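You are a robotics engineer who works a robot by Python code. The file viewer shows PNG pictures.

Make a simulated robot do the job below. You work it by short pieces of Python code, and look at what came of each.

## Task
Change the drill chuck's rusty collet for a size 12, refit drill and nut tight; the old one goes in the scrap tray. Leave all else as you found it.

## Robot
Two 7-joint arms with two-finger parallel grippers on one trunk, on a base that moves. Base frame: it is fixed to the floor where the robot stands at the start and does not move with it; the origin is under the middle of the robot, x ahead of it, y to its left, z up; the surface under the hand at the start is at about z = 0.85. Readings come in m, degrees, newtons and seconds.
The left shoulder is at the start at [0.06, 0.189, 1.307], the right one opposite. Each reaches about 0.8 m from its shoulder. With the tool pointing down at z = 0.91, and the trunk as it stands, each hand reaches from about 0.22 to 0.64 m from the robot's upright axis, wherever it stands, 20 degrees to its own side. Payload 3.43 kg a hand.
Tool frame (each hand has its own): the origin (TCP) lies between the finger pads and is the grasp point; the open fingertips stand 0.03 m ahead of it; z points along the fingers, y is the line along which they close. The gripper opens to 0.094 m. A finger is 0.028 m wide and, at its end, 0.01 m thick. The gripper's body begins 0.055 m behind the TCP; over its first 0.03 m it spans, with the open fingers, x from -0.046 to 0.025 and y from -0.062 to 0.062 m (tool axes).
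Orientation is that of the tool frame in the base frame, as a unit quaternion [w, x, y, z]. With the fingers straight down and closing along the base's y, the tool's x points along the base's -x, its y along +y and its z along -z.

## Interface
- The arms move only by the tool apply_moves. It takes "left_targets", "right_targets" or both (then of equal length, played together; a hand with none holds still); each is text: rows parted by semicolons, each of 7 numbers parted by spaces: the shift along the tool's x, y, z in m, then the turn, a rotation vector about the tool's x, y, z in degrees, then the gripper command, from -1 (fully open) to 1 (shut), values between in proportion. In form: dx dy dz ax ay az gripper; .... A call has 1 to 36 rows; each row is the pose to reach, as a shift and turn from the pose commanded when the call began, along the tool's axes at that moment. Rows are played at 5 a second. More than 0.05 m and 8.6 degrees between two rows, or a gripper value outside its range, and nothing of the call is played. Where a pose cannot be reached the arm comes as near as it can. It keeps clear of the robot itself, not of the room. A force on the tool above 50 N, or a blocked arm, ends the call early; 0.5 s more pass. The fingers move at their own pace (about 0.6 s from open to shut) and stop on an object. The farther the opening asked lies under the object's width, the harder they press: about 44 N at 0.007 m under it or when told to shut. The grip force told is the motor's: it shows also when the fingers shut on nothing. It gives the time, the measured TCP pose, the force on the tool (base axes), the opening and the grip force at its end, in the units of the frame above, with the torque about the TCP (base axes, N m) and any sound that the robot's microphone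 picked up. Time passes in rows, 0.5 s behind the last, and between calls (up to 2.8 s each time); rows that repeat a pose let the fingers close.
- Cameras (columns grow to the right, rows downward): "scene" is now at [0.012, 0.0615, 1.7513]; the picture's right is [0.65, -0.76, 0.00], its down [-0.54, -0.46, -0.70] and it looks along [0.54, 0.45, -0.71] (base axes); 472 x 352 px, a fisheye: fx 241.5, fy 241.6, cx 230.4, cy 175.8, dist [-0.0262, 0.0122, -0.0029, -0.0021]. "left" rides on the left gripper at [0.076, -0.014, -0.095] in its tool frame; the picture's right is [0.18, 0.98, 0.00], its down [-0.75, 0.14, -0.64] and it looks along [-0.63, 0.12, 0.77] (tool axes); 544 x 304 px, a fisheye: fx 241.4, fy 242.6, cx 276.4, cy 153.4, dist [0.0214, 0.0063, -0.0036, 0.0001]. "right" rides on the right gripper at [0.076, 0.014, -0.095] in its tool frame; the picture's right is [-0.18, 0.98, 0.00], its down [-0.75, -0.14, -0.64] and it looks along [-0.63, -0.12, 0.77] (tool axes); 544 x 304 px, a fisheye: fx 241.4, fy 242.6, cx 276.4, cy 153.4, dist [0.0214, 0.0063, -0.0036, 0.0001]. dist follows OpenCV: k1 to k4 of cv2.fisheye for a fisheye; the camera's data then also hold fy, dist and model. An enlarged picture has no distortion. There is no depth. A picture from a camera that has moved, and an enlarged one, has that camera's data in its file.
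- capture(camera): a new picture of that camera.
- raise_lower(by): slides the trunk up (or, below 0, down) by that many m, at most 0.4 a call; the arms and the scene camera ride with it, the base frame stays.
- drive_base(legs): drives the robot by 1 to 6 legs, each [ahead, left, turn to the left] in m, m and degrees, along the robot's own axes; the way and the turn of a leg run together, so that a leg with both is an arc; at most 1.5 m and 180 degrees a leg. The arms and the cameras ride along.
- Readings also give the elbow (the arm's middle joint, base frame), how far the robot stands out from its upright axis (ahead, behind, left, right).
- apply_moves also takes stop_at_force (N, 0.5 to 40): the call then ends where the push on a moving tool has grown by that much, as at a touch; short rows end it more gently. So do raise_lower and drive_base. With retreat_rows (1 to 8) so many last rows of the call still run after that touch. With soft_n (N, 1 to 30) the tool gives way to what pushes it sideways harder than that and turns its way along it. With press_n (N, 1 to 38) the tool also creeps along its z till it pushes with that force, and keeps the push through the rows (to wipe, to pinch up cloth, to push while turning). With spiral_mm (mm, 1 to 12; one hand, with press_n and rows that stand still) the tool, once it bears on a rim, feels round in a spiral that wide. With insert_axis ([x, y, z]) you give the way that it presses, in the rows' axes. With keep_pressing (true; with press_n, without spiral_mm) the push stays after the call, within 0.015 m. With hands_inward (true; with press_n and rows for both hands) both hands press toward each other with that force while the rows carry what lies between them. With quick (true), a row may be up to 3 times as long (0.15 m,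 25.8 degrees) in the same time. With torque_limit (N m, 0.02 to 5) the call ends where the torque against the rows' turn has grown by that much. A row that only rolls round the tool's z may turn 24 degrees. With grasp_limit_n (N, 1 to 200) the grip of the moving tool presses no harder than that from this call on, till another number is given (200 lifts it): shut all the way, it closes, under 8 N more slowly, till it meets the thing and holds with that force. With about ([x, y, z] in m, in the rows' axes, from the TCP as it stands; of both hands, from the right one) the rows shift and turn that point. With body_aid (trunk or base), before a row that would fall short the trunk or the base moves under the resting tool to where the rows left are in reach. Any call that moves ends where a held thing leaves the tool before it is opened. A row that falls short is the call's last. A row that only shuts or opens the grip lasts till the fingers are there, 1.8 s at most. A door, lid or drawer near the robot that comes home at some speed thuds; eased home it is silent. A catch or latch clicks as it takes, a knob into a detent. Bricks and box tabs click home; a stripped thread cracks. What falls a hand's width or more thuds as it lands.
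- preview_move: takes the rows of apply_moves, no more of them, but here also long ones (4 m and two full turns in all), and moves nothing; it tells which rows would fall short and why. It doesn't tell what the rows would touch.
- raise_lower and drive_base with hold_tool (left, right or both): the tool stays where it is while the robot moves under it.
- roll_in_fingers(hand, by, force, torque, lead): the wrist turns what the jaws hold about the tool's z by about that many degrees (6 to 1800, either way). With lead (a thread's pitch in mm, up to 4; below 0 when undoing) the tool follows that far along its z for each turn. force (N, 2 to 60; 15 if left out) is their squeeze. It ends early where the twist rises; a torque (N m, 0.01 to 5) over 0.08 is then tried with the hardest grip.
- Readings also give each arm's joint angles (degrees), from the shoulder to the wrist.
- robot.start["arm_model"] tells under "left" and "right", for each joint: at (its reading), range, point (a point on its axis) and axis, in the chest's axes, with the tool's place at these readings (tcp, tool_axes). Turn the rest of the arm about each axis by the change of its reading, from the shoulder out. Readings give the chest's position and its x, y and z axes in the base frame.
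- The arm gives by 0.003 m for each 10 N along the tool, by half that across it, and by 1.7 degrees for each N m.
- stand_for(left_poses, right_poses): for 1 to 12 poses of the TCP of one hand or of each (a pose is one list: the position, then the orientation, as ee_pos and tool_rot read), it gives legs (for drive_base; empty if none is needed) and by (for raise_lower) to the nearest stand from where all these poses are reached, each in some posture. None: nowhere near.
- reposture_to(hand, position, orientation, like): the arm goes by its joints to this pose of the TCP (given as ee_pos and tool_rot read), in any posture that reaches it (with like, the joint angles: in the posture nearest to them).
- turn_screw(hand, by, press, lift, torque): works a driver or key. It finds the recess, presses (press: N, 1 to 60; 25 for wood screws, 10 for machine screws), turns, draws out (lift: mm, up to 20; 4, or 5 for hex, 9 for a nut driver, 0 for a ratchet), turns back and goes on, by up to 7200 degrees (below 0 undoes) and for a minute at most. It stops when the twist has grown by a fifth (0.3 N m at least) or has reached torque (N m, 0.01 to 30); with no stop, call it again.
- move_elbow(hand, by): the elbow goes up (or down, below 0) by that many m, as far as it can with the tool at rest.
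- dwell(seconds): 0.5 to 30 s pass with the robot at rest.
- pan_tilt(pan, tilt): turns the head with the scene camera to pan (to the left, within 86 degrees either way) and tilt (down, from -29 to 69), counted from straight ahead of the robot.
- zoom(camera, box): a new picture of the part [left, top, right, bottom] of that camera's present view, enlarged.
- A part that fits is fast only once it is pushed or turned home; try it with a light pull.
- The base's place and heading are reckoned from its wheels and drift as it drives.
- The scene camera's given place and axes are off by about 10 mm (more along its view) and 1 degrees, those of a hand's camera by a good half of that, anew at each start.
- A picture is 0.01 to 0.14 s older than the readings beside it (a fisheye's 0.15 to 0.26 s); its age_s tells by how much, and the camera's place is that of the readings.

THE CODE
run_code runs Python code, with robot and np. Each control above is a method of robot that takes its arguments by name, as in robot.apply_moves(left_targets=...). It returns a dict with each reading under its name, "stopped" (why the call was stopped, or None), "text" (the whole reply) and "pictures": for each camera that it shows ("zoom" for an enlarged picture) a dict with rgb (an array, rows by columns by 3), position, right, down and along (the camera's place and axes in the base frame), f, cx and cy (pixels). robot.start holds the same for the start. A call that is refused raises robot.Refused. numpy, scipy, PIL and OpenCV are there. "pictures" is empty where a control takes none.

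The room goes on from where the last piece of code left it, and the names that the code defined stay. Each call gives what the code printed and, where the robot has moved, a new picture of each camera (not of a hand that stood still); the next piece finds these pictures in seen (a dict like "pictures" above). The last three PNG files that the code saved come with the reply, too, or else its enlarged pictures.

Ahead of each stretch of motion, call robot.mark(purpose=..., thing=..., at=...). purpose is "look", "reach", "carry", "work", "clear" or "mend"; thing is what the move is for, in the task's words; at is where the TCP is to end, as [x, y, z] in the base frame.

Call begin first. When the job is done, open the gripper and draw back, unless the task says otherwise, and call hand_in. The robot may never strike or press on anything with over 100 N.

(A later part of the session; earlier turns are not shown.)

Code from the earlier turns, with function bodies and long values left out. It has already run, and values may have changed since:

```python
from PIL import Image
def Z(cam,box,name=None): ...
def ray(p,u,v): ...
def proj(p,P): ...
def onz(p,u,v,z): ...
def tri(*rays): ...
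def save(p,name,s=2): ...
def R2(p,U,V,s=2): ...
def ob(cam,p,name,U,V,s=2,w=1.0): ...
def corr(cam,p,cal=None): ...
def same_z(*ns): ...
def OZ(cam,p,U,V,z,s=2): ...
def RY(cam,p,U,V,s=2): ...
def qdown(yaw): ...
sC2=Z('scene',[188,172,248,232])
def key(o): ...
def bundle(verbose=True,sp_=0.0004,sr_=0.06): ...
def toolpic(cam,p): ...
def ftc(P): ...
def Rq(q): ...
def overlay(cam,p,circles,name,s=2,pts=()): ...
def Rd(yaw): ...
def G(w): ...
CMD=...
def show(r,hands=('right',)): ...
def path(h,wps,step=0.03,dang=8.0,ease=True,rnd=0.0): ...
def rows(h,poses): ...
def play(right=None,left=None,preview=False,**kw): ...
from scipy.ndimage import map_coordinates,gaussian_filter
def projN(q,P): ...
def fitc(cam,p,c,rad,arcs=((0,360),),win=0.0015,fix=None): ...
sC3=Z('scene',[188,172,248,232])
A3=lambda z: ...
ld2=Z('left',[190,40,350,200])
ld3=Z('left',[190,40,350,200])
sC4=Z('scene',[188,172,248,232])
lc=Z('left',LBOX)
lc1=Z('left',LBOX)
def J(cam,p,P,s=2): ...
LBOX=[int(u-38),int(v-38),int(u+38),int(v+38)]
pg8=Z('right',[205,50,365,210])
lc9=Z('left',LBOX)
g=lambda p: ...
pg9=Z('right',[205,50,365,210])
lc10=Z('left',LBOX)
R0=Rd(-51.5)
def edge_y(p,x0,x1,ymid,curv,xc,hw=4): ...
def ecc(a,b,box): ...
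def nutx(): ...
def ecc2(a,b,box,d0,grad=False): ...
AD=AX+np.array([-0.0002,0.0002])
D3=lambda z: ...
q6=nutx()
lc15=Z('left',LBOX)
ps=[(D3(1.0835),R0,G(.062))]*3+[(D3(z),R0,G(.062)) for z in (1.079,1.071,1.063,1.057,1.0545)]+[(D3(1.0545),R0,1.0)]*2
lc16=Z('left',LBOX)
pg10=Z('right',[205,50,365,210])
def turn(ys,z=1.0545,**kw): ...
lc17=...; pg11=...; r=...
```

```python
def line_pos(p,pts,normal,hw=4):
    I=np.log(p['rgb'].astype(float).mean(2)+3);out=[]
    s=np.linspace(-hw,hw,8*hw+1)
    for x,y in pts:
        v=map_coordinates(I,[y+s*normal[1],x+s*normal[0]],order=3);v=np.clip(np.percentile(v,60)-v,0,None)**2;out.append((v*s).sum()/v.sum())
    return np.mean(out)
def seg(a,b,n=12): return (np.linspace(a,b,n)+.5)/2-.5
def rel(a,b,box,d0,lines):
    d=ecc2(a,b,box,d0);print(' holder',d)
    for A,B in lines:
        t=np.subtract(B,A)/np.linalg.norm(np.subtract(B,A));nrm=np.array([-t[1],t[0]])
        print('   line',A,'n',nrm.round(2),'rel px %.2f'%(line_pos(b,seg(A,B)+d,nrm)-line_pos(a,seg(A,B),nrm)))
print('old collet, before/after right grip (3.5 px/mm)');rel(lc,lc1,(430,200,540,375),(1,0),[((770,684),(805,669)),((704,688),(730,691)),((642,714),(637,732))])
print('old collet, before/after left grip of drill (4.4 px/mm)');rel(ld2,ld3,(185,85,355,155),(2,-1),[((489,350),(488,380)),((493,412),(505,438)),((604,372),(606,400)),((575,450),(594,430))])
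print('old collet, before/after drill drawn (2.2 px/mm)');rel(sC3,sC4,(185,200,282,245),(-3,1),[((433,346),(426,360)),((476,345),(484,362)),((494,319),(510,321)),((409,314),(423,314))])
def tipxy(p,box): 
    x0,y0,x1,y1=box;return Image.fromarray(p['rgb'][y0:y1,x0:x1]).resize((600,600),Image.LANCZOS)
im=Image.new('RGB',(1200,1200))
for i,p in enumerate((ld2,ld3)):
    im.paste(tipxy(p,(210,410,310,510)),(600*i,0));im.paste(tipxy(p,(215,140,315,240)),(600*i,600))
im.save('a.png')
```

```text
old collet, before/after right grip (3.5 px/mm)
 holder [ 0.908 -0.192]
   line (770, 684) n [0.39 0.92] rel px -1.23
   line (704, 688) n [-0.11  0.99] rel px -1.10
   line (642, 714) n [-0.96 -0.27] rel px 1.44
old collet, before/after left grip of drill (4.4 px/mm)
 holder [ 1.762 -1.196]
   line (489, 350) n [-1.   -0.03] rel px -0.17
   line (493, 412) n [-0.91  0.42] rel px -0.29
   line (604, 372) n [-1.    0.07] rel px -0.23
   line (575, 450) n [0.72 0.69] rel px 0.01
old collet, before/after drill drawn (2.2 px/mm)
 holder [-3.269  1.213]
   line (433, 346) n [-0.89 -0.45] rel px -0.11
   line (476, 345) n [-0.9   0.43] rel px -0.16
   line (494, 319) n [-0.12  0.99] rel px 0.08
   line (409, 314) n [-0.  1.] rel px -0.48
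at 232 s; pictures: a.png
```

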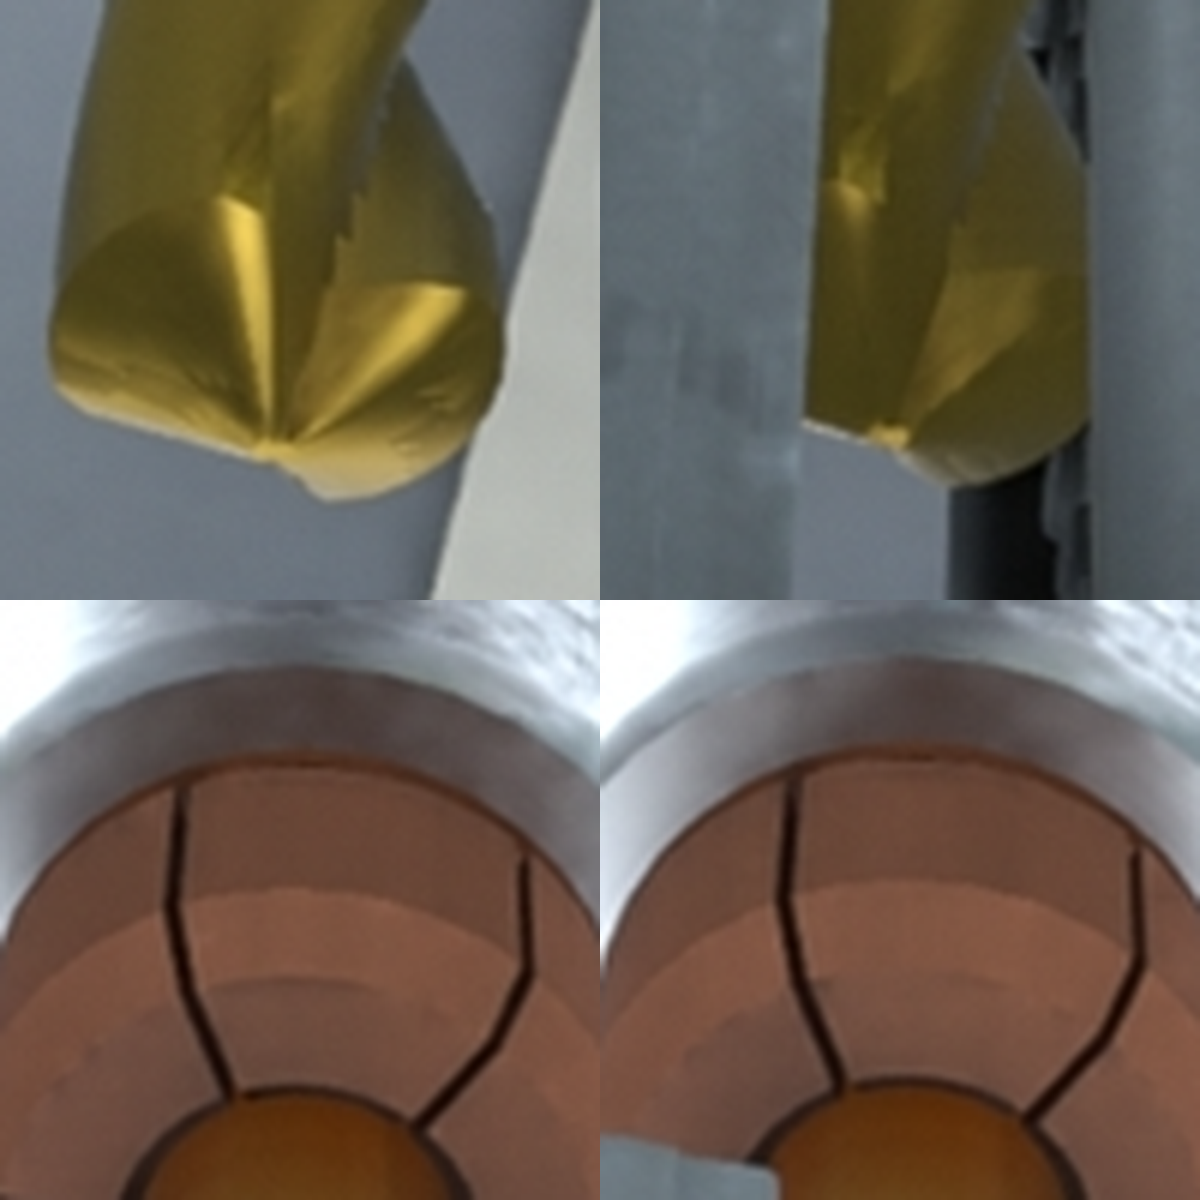

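```python
robot.mark(purpose="mend",thing="chuck nut",at=[*map(float,AD),1.0545])
angs=[-10,-30]+list(range(-53,-200,-23))+[-205]
r=robot.apply_moves(right_targets='; '.join(f'0 0 0 0 0 {a} 1' for a in angs));show(r)
if not r['stopped']:
    robot.mark(purpose="work",thing="chuck nut",at=[*map(float,AD),1.0545])
    angs=[10,30]+list(range(53,200,23))+[205,214,221,227,233,239,245]
    r=robot.apply_moves(right_targets='; '.join(f'0 0 0 0 0 {a} 1' for a in angs),torque_limit=1.5);show(r)
lc18=Z('left',LBOX)
Image.fromarray(np.hstack([x['rgb'][215:405,300:525] for x in (lc10,lc18)])).resize((1350,570),Image.LANCZOS).save('a.png')
```

```text
t 234.6 stopped: None chest [0.0936, 0.0922, 1.3067]
  right pos [0.4381, 0.2761, 1.056] cmd [0.4372 0.2761 1.0545] yaw 169.6 tilt [0.01 0.11] 
    F [-1.1, -1.3, 5.2] M [0.01, -0.01, -0.05] w 0.0488 gf 43.8 q [-39.0, 33.2, 32.4, 82.9, 0.2, 31.5, -113.6]
  > right joints allow a turn about the tool's z of: [280.0, -60.0]
t 238.5 stopped: None chest [0.0941, 0.0925, 1.3067]
  right pos [0.4369, 0.2766, 1.0555] cmd [0.4372 0.2761 1.0545] yaw -74.9 tilt [ 0.09 -0.07] 
    F [-0.5, 0.5, 0.6] M [0.1, 0.02, 0.63] w 0.0485 gf 41.3 q [-39.1, 33.2, 32.4, 83.1, -0.1, 31.4, 131.3]
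  > right joints allow a turn about the tool's z of: [40.0, -300.0]
at 238 s; pictures: scene, right, a.png
```

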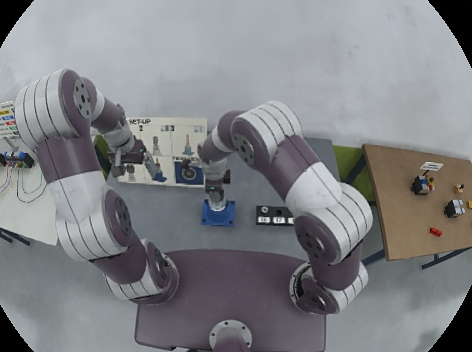

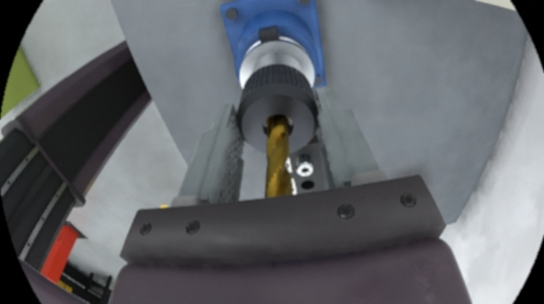

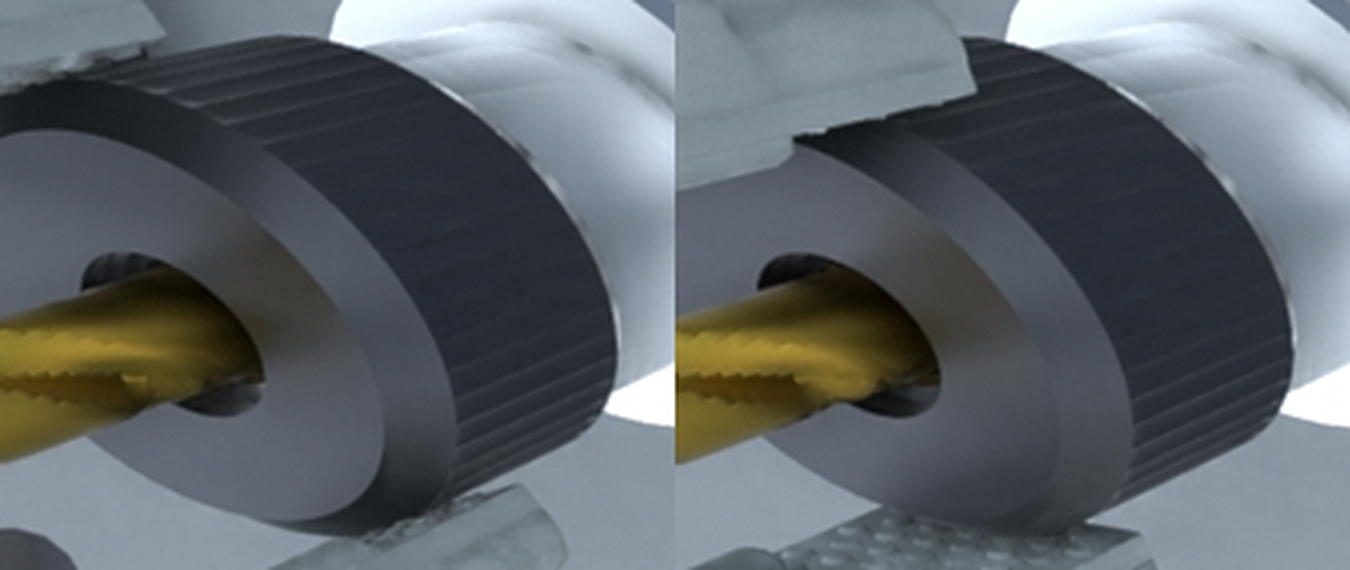

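```python
pg12=Z('right',[205,50,365,210])
def unwrap(p):
    tp=toolpic('right',p)
    c=fitc('right',tp,[0,0,.0155],.0208,arcs=((-165,-115),(-100,100),(115,165)),win=.001,fix='r')[0]
    t=np.radians(np.arange(-55,55,.25));zz=np.linspace(.009,.032,24)
    P=c+np.stack([.0247*np.cos(t)[None]+0*zz[:,None],.0247*np.sin(t)[None]+0*zz[:,None],zz[:,None]+0*t[None]],-1)
    uv=projN(corr('right',tp),P);I=map_coordinates(g(p),[uv[...,1],uv[...,0]],order=1).mean(0)
    return t,I-gaussian_filter(I,16)
U={k:unwrap(p) for k,p in dict(pg8=pg8,pg9=pg9,pg10=pg10,pg11=pg11,pg12=pg12).items()}
Ns=np.arange(20,70);S=sum(np.abs(np.exp(-1j*Ns[:,None]*t)@(I*np.hanning(len(I)))) for t,I in U.values());N=Ns[S.argmax()];print(N,S.round(0))
for (k,(t,I)),yaw in zip(U.items(),(-27.5,-50.2,-51.7,-36.1,-74.9)):
    ph=-np.degrees(np.angle(np.exp(-1j*N*t)@(I*np.hanning(len(I)))))/N
    print(k,'in hand %.2f'%ph,'in room %.2f'%((yaw-ph)%(360/N)))
```

```text
46 [  46.   50.   49.   48.   48.   51.   58.   68.   83.   99.  112.  116.
  103.   79.   89.  120.  167.  231.  303.  340.  287.  185.  413.  882.
 1358. 1705. 1829. 1705. 1395. 1035.  789.  714.  675.  568.  399.  234.
  155.  139.  141.  140.  128.  113.  100.   86.   67.   56.   52.   50.
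   49.   49.]
pg8 in hand 0.67 in room 3.13
pg9 in hand 3.52 in room 1.07
pg10 in hand -0.15 in room 3.24
pg11 in hand 0.33 in room 2.70
pg12 in hand 0.60 in room 2.76
at 238 s; pictures: 215_zoom.png
```

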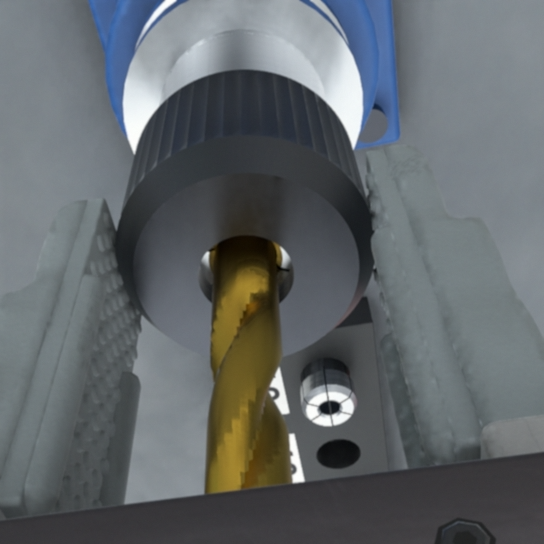

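```python
r=robot.apply_moves(right_targets='; '.join(f'0 0 0 0 0 {a} 1' for a in (4,8,12)),torque_limit=1.2);show(r)
lc19=Z('left',LBOX);pg13=Z('right',[205,50,365,210])
t,I=unwrap(pg13);print('in hand',-np.degrees(np.angle(np.exp(-1j*N*t)@(I*np.hanning(len(I)))))/N)
Image.fromarray(np.hstack([x['rgb'][260:400,410:525] for x in (lc10,lc18,lc19)])).point(lambda v:min(255,v*2)).resize((1380,560),Image.LANCZOS).save('a.png')
```

```text
t 239.3 stopped: None chest [0.0938, 0.0932, 1.3064]
  right pos [0.4371, 0.2775, 1.0558] cmd [0.4372 0.2761 1.0545] yaw -86.2 tilt [ 0.01 -0.16] 
    F [2.7, 3.0, -0.2] M [0.04, -0.04, 0.76] w 0.0496 gf 43.6 q [-39.2, 33.1, 32.4, 83.1, -0.2, 31.4, 142.9]
  > right joints allow a turn about the tool's z of: [20.0, -310.0]
in hand -2.6929741602622146
at 239 s; pictures: scene, right, a.png
```

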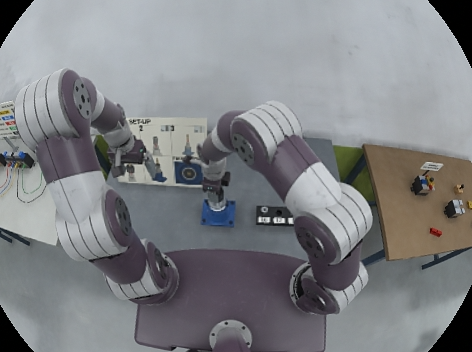

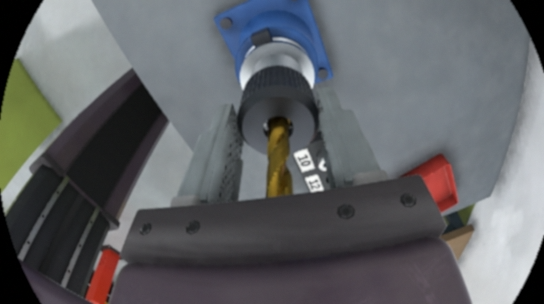

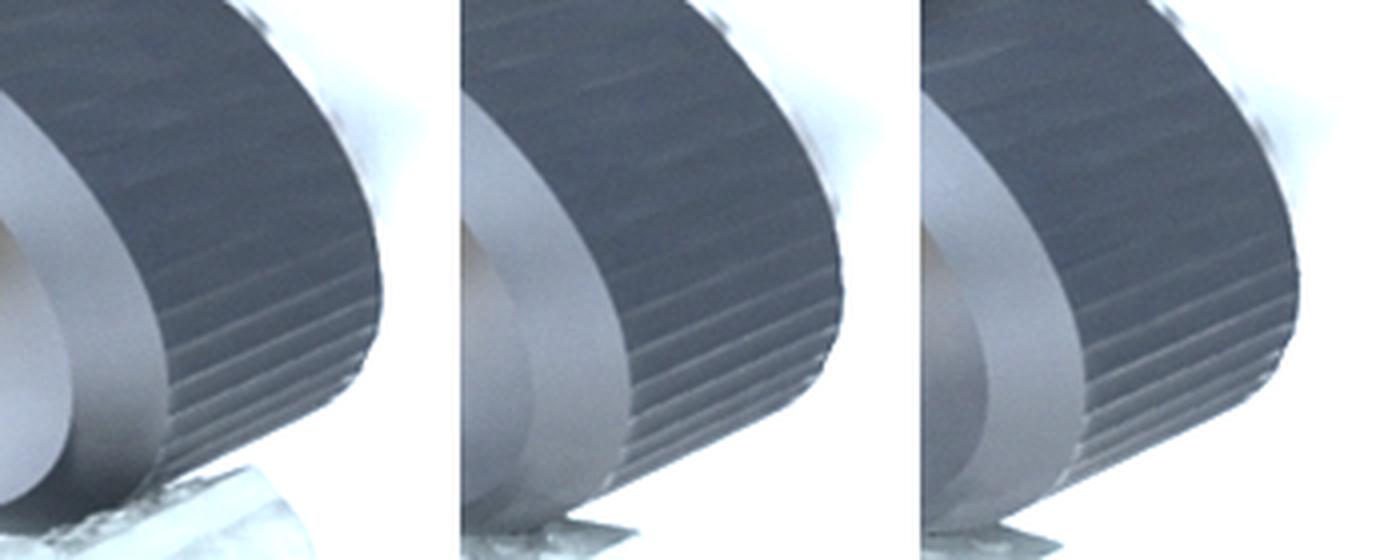

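```python
R1=Rd(-87.5);CMD['right']=[D3(1.0545),R1,1.0]
robot.mark(purpose="clear",thing="chuck nut",at=[0.43,0.10,1.19])
ps=[(D3(1.0545),R1,-1.0)]*2;CMD['right'][2]=-1.0
ps+=path('right',[(D3(1.18),None,-1.0),([0.43,0.10,1.19],Rd(-60),None)],step=0.028,rnd=0.015)
r=play(right=ps)
sF=Z('scene',[188,172,248,232]);save(sF,'a.png')
save(Z('left',[20,30,130,120]),'b.png')
save(Z('scene',[235,140,345,250]),'c.png')
print('tip',ecc2(sC2,sF,(205,64,246,95),(-3,0)),'nut',ecc2(sC2,sF,(172,172,292,243),(-3,0)),'flange',ecc2(sC2,sF,(180,268,295,304),(-3,0)))
```

```text
t 243.3 stopped: None chest [0.0929, 0.0918, 1.3057]
  right pos [0.4299, 0.1008, 1.1909] cmd [0.43 0.1  1.19] yaw -60.1 tilt [0.06 0.1 ] 
    F [0.3, 0.8, -0.5] M [0.0, 0.0, -0.01] w 0.0943 gf 0.1 q [-20.2, -5.4, 32.5, 115.5, 0.2, 37.2, 97.4]
  > right joints allow a turn about the tool's z of: [70.0, -270.0]
tip [-4.041 -1.22 ] nut [-4.014 -1.523] flange [-3.851 -1.535]
at 243 s; pictures: scene, right, a.png, b.png, c.png
```

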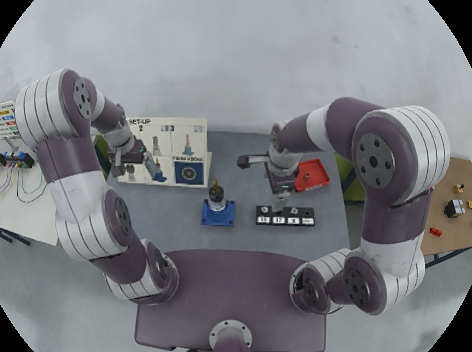

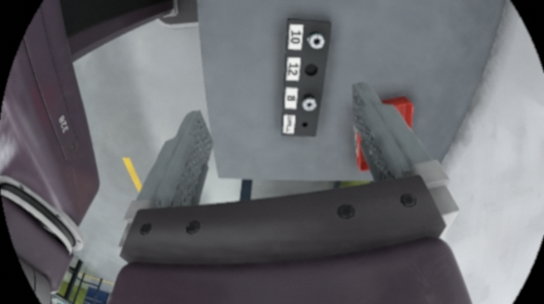

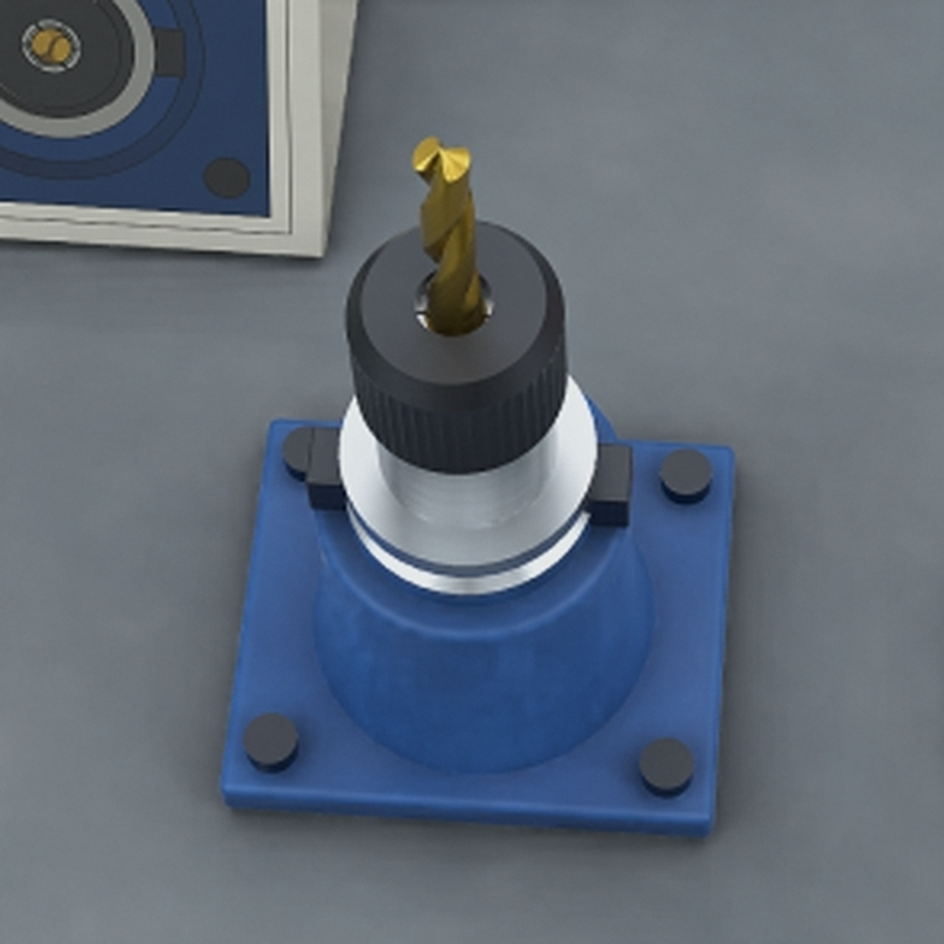

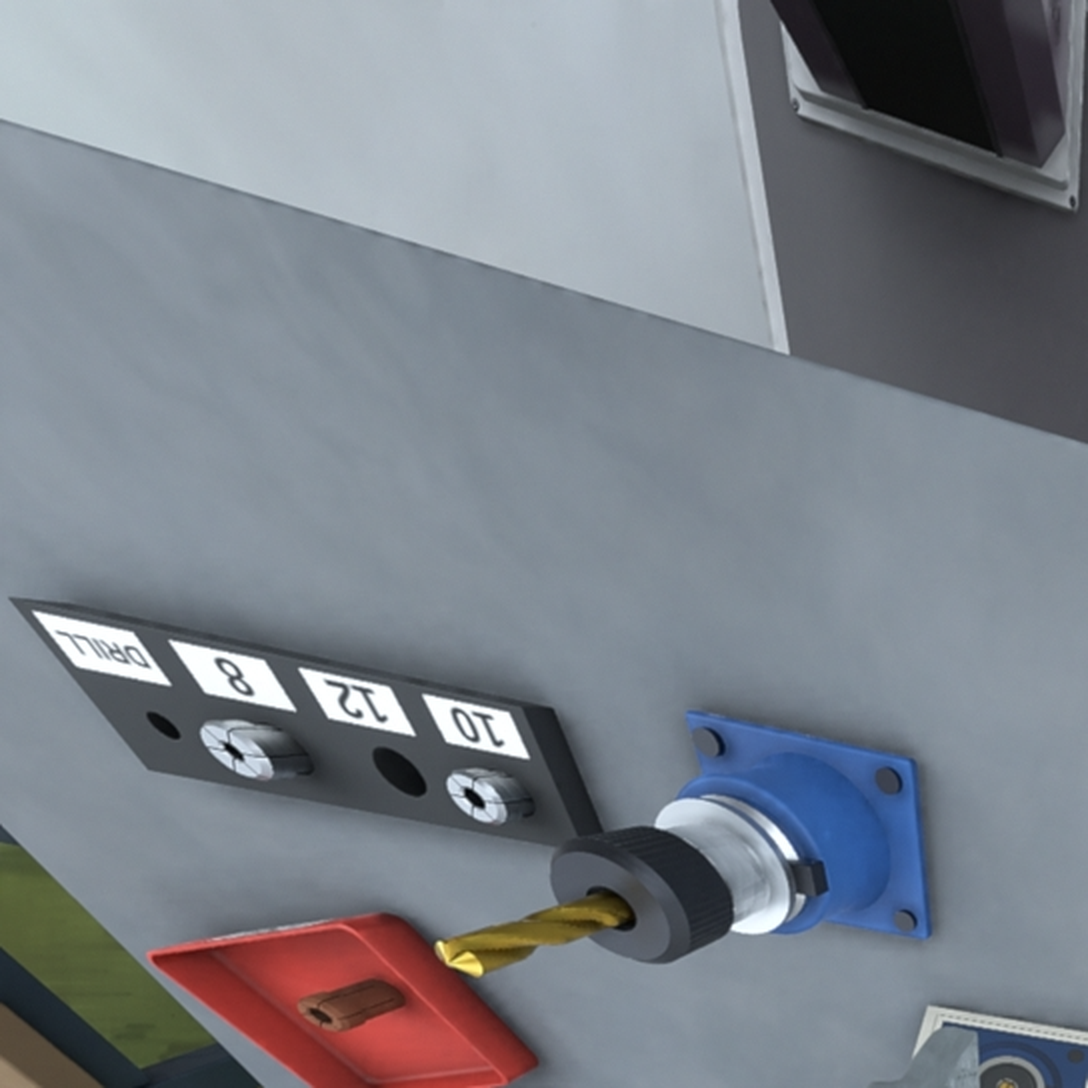

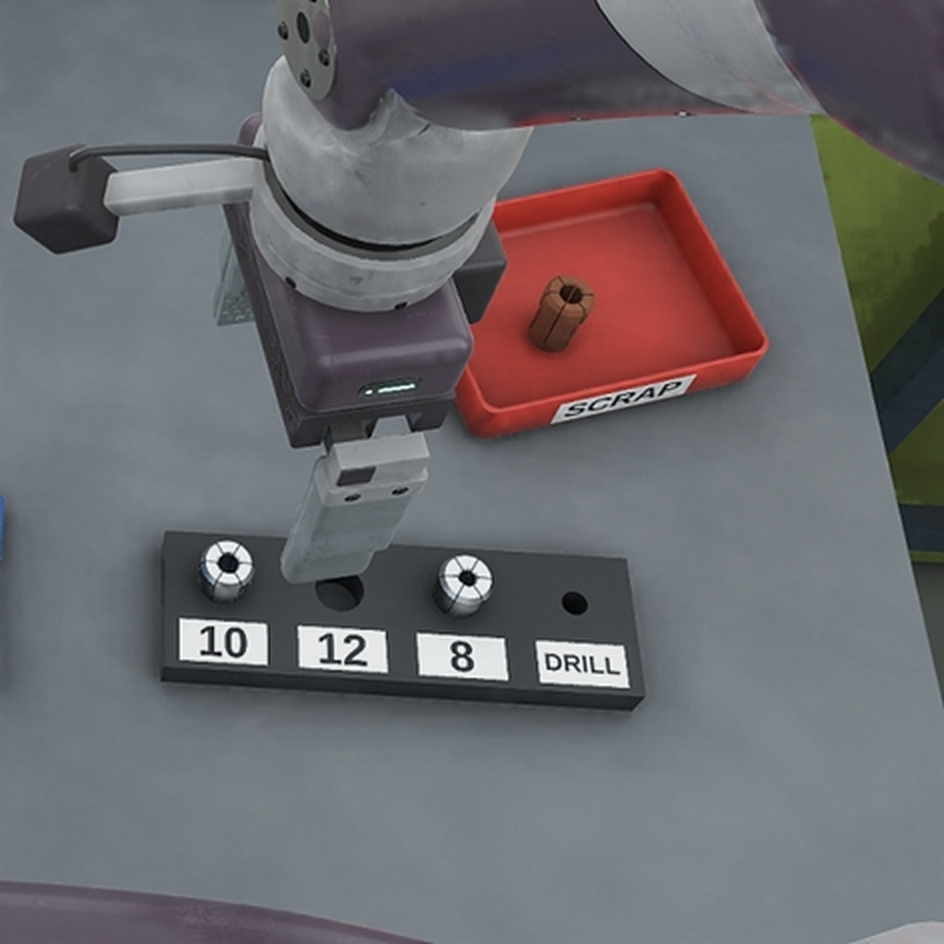

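Request:
hand_in()

```text
Handed in.
```

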